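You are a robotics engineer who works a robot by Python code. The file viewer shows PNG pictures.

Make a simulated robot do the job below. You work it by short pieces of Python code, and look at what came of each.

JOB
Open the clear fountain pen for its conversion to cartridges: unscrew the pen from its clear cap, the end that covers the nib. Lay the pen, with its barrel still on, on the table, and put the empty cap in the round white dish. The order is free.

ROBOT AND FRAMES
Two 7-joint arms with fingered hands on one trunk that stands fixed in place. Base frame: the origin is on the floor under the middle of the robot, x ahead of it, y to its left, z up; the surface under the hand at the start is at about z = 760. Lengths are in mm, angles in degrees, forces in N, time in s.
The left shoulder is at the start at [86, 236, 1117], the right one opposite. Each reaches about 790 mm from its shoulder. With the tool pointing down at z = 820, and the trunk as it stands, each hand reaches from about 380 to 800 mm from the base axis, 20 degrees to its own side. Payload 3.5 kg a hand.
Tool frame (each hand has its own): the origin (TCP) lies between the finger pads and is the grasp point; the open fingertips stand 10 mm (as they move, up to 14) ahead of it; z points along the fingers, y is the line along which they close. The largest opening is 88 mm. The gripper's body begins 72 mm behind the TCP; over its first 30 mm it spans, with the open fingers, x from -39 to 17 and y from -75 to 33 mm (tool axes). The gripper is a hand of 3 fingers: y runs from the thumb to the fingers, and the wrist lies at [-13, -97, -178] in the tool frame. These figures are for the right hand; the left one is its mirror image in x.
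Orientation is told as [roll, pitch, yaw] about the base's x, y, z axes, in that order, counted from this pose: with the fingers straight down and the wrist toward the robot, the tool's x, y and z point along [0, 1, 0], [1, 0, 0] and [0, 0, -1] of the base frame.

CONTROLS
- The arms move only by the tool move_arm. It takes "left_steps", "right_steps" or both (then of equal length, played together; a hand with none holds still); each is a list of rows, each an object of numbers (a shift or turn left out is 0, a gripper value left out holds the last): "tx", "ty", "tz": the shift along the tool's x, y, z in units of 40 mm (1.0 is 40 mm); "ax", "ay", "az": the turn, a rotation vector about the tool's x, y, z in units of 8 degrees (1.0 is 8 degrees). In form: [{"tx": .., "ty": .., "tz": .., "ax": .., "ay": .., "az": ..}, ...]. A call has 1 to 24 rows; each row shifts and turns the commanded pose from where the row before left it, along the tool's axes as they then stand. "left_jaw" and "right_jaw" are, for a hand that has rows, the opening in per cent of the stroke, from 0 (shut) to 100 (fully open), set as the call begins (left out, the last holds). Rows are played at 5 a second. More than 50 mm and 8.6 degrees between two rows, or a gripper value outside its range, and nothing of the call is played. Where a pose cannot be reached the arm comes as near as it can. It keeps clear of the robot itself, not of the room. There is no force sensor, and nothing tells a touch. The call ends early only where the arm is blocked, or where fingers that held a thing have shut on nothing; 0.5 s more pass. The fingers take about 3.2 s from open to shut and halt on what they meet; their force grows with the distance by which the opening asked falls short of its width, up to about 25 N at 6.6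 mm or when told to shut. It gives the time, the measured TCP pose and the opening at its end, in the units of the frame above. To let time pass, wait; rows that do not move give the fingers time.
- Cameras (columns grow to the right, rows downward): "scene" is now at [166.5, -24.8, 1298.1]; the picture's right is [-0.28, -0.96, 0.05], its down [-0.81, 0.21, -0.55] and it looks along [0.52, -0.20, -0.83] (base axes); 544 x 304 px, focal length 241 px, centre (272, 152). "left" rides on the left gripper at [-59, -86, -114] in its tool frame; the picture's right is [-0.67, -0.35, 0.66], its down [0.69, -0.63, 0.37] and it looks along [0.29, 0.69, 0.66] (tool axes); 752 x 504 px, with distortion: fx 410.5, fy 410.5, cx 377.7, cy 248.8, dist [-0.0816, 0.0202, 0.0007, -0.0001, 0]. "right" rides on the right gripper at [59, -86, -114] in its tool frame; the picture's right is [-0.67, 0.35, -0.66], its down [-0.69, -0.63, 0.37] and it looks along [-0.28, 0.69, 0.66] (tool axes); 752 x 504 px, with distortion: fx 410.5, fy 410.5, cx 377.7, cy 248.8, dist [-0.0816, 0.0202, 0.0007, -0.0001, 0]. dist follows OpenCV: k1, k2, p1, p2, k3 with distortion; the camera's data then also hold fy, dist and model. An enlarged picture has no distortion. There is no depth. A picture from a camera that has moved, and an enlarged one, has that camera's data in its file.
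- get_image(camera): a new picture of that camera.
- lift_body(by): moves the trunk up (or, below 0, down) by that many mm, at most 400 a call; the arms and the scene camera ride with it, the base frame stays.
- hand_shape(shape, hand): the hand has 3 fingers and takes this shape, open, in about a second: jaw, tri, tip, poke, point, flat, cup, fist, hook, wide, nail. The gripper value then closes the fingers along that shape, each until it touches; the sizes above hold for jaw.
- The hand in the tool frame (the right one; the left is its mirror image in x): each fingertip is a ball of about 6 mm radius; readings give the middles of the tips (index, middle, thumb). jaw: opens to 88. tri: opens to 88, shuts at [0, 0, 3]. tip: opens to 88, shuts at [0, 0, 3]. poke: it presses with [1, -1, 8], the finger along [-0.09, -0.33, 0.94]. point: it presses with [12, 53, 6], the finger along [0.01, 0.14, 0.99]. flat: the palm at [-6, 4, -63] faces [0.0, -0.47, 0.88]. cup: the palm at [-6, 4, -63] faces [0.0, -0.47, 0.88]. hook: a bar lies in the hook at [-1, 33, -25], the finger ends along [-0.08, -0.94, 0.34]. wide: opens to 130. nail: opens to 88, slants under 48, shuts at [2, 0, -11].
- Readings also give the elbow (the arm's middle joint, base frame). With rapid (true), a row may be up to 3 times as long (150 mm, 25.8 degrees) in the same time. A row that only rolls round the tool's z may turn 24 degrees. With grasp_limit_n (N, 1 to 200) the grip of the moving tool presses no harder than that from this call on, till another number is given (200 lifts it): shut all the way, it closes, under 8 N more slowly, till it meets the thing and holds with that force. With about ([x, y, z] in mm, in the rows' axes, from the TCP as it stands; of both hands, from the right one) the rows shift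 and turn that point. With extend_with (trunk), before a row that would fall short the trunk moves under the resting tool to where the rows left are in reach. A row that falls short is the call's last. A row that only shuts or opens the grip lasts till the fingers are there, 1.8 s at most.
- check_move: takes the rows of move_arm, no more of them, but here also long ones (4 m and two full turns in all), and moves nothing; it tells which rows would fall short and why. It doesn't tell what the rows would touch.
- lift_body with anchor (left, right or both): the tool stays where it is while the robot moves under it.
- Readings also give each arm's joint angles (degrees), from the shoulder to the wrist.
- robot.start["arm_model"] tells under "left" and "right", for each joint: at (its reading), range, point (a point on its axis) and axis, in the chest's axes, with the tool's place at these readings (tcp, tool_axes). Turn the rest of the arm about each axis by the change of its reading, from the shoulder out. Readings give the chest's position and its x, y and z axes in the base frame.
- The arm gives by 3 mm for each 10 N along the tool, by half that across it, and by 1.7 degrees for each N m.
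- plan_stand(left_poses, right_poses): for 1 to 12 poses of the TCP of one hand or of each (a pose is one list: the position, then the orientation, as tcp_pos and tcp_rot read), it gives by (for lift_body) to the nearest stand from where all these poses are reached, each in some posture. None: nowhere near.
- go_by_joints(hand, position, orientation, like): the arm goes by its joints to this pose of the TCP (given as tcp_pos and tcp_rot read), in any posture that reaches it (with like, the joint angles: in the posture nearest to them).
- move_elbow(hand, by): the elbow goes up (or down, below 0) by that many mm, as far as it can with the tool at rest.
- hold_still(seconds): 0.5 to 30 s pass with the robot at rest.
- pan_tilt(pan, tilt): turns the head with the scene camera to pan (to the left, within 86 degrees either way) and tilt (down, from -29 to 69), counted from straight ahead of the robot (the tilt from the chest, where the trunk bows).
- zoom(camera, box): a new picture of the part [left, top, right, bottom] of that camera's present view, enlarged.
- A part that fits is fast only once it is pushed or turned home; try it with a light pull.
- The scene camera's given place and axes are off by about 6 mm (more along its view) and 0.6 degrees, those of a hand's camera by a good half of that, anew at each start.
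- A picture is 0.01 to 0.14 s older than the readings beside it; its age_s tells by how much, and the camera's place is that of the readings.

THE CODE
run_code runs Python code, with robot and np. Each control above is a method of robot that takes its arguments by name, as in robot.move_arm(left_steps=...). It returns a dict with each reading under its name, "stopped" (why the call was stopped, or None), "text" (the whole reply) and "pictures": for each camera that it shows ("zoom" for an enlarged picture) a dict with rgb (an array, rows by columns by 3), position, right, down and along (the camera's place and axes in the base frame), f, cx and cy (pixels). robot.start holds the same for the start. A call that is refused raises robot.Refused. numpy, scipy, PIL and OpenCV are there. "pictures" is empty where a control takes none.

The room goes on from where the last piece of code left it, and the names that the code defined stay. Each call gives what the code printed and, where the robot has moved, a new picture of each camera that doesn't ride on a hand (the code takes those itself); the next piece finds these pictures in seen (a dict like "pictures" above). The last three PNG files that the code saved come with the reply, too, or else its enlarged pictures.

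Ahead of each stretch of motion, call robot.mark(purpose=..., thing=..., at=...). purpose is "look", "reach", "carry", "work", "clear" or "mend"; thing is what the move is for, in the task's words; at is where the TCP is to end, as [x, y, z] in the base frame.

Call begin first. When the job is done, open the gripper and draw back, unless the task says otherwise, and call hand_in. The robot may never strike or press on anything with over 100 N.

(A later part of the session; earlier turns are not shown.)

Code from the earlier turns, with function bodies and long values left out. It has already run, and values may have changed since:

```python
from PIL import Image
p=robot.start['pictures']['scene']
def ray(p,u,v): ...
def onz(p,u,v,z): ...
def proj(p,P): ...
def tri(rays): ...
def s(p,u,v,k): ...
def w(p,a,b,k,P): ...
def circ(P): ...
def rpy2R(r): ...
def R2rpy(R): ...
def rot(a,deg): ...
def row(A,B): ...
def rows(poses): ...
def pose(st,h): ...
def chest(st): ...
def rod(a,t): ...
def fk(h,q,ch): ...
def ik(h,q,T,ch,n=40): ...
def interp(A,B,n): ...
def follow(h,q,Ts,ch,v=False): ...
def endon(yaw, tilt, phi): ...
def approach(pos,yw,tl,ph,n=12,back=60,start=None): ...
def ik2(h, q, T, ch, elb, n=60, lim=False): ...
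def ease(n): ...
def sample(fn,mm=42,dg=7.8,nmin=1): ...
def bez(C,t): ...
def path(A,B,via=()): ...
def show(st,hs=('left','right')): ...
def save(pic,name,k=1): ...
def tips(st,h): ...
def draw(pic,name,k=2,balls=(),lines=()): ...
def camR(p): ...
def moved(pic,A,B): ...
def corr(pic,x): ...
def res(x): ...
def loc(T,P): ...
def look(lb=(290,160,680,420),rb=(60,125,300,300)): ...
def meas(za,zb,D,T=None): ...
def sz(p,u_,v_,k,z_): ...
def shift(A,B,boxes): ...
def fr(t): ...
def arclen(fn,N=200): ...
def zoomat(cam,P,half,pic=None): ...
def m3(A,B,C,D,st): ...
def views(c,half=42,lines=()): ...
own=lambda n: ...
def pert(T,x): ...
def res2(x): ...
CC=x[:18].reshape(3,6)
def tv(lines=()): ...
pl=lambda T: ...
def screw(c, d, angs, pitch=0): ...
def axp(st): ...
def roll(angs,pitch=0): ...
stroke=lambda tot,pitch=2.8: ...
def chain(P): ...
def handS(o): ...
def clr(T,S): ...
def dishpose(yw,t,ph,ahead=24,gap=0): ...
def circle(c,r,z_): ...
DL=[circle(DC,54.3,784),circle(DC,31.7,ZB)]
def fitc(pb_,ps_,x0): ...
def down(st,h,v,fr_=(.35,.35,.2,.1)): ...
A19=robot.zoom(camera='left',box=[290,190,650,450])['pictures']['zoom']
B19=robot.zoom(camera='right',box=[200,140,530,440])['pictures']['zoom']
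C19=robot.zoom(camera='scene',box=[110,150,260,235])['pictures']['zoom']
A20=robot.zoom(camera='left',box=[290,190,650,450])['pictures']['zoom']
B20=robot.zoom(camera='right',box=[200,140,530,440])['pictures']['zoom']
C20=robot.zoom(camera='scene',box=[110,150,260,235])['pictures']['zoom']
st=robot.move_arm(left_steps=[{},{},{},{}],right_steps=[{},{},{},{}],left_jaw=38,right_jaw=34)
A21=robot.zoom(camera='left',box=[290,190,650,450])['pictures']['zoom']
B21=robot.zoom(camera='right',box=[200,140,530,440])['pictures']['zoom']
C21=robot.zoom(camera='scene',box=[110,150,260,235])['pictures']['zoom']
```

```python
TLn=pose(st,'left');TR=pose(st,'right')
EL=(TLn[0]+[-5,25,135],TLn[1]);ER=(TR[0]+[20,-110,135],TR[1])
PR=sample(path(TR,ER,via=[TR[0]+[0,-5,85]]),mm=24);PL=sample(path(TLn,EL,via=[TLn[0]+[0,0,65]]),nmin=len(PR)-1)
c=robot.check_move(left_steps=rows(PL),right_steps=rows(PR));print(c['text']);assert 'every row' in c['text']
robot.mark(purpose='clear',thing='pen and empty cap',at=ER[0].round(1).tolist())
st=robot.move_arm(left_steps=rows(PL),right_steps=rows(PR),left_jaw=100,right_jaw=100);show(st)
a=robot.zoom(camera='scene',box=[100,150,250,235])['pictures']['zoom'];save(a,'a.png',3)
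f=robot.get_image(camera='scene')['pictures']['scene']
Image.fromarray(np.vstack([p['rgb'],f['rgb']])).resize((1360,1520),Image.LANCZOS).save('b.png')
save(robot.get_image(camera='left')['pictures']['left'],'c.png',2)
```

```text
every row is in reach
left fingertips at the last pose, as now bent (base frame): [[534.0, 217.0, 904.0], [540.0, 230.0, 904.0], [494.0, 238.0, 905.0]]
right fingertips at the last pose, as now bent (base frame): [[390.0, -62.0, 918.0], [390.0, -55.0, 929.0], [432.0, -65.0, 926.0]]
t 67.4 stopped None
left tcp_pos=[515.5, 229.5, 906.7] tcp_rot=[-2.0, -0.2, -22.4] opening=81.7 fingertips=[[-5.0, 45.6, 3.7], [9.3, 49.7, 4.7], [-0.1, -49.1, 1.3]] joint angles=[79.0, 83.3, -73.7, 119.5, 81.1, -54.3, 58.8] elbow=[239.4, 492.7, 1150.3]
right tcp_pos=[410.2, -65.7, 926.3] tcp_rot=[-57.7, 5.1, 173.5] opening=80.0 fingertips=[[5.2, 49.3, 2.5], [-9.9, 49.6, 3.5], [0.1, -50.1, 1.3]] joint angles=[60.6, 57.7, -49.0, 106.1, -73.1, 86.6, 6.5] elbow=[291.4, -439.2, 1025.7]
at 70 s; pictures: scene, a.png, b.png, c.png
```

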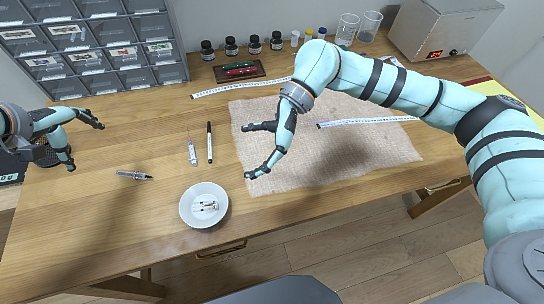

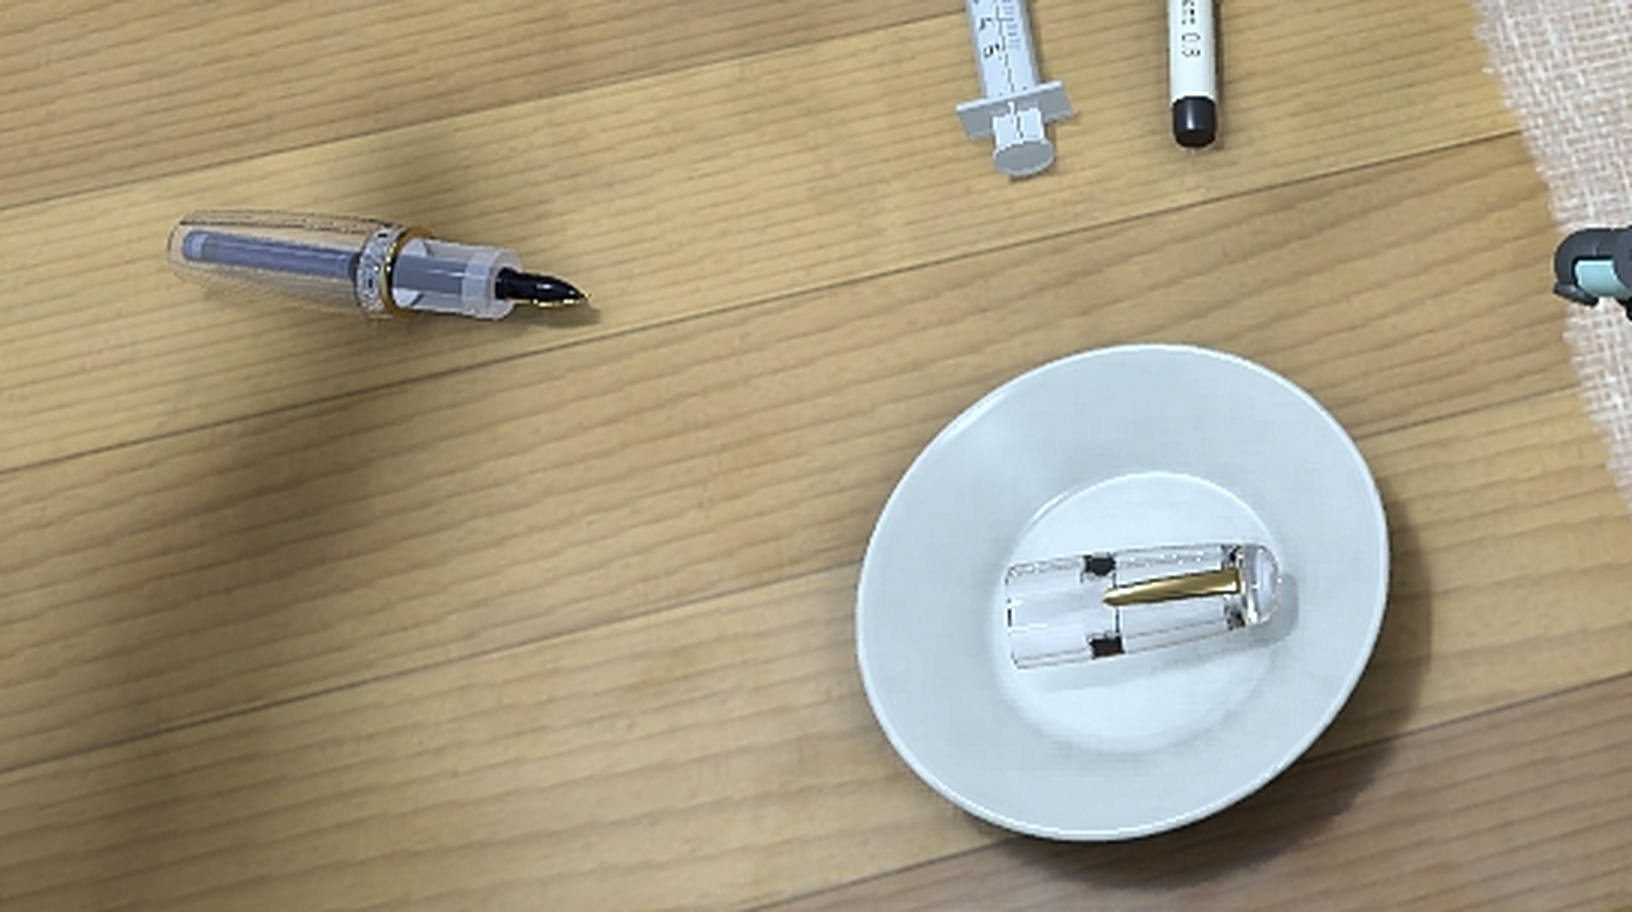

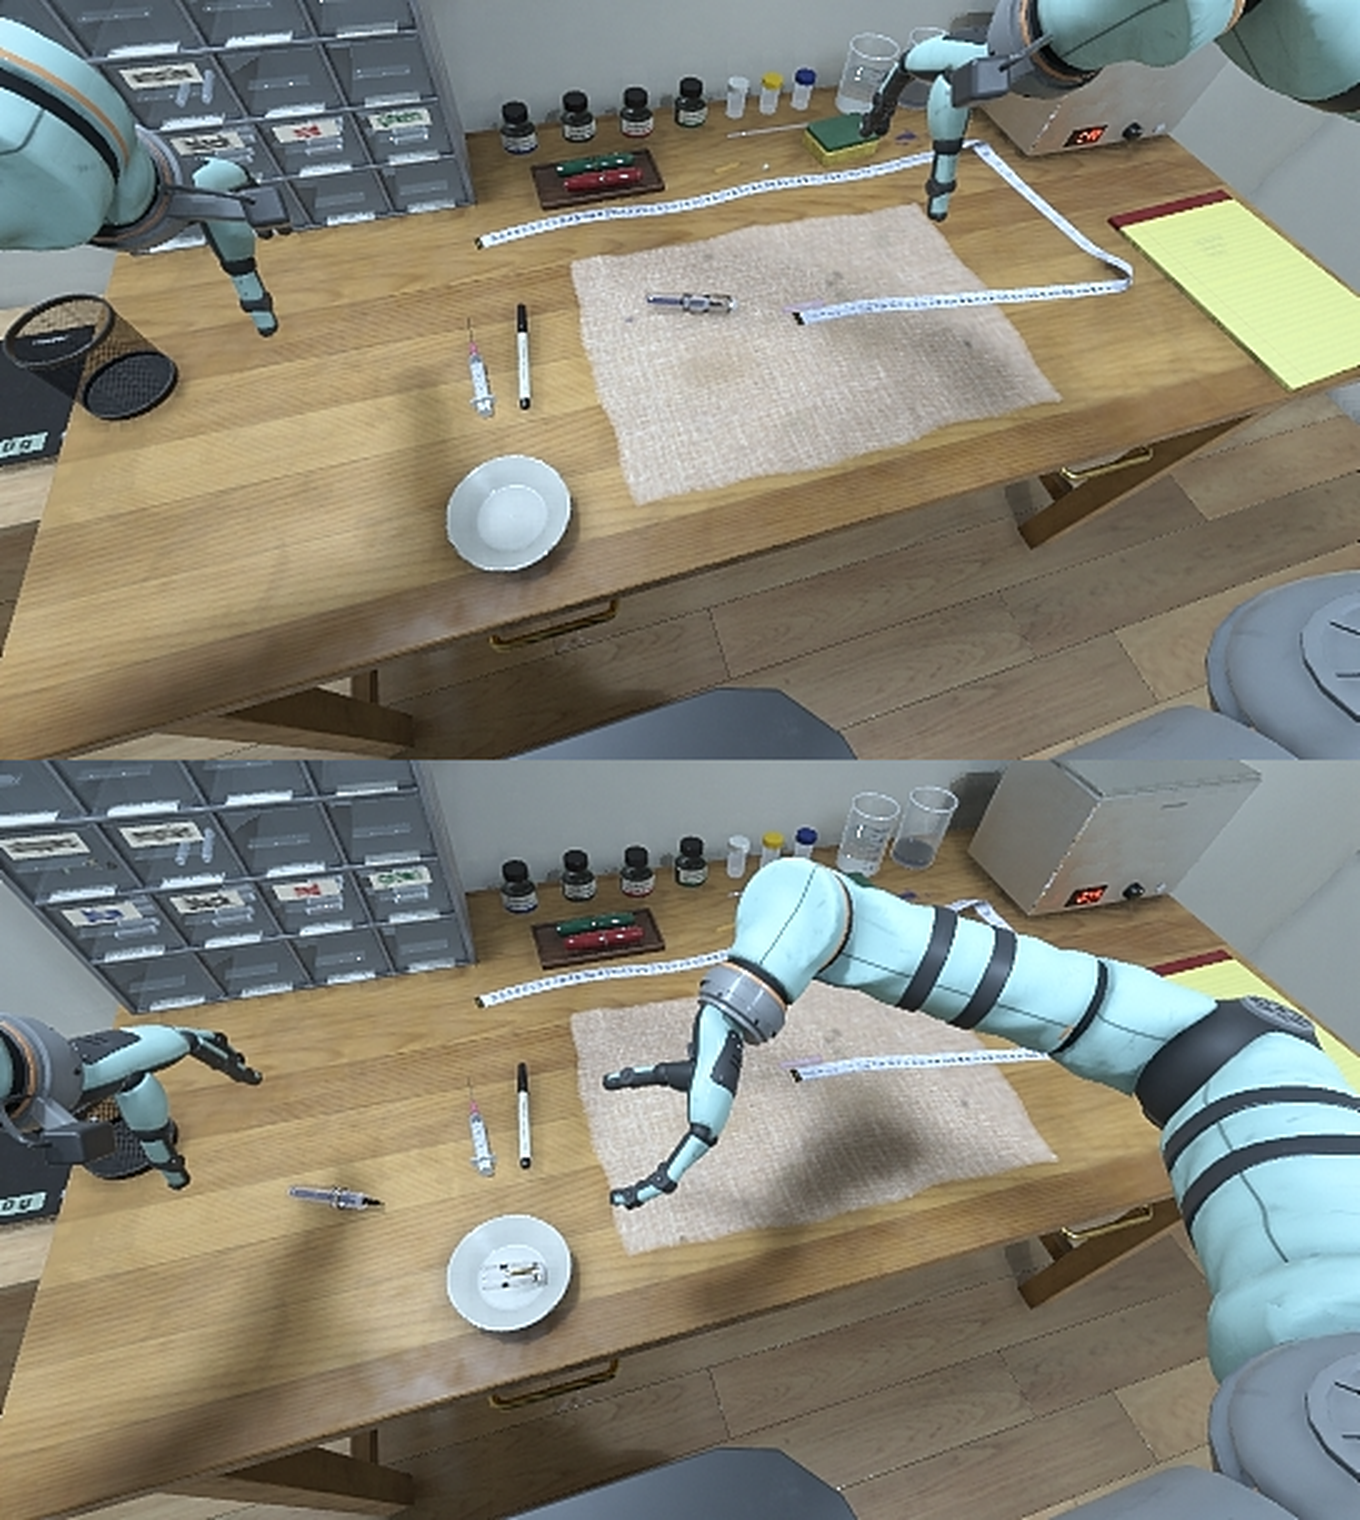

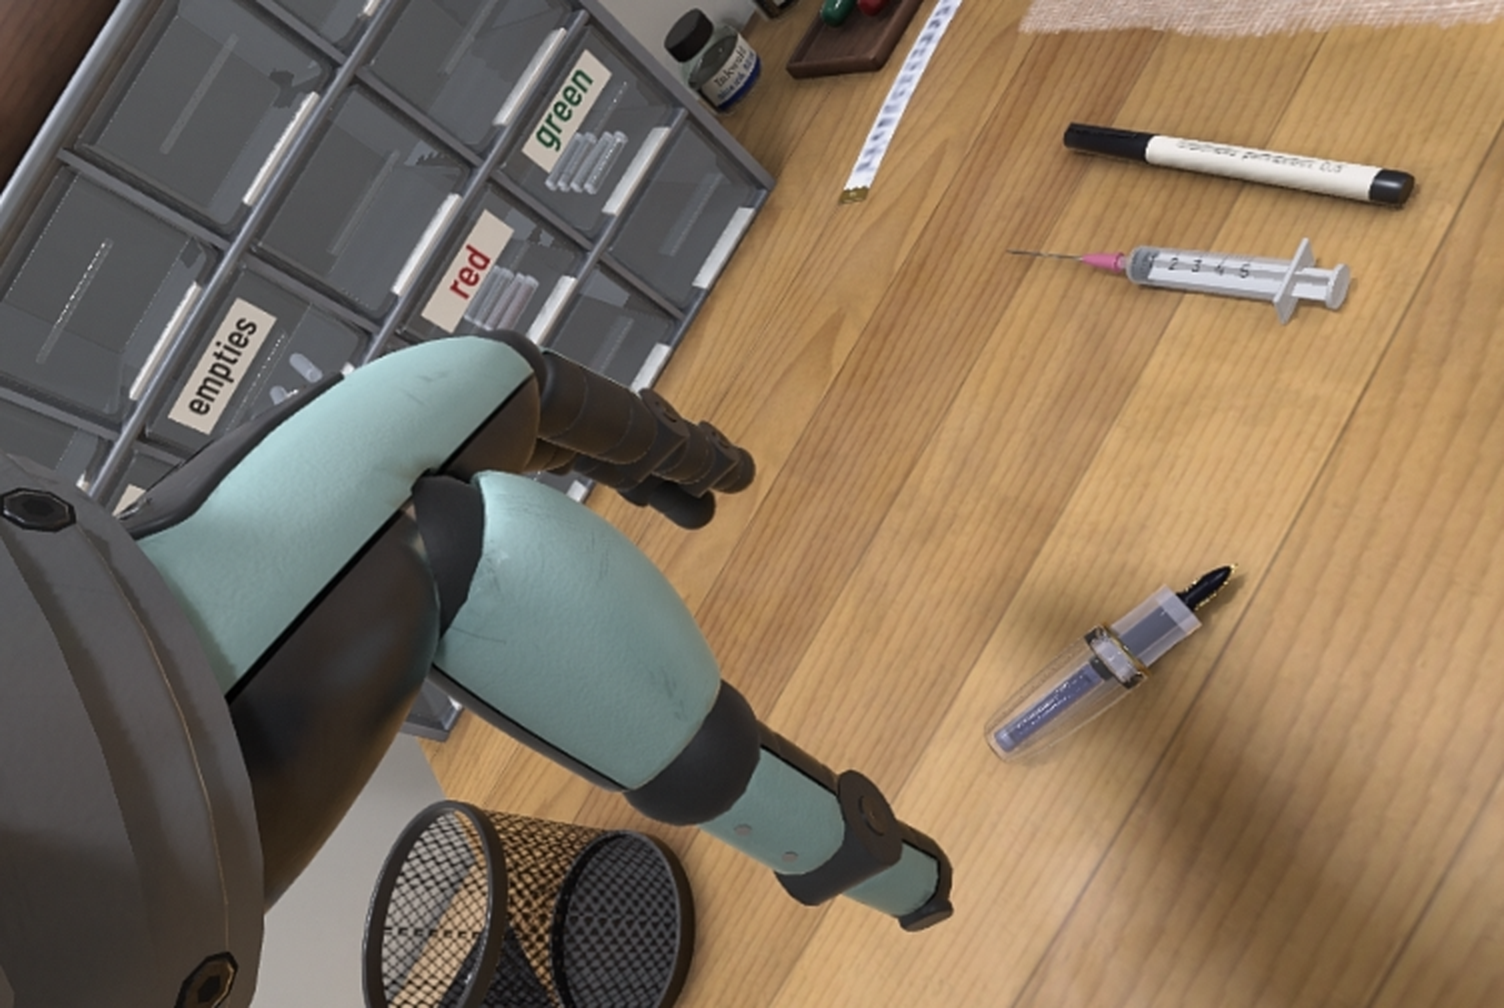

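Request:
hand_in()

```text
Handed in.
```

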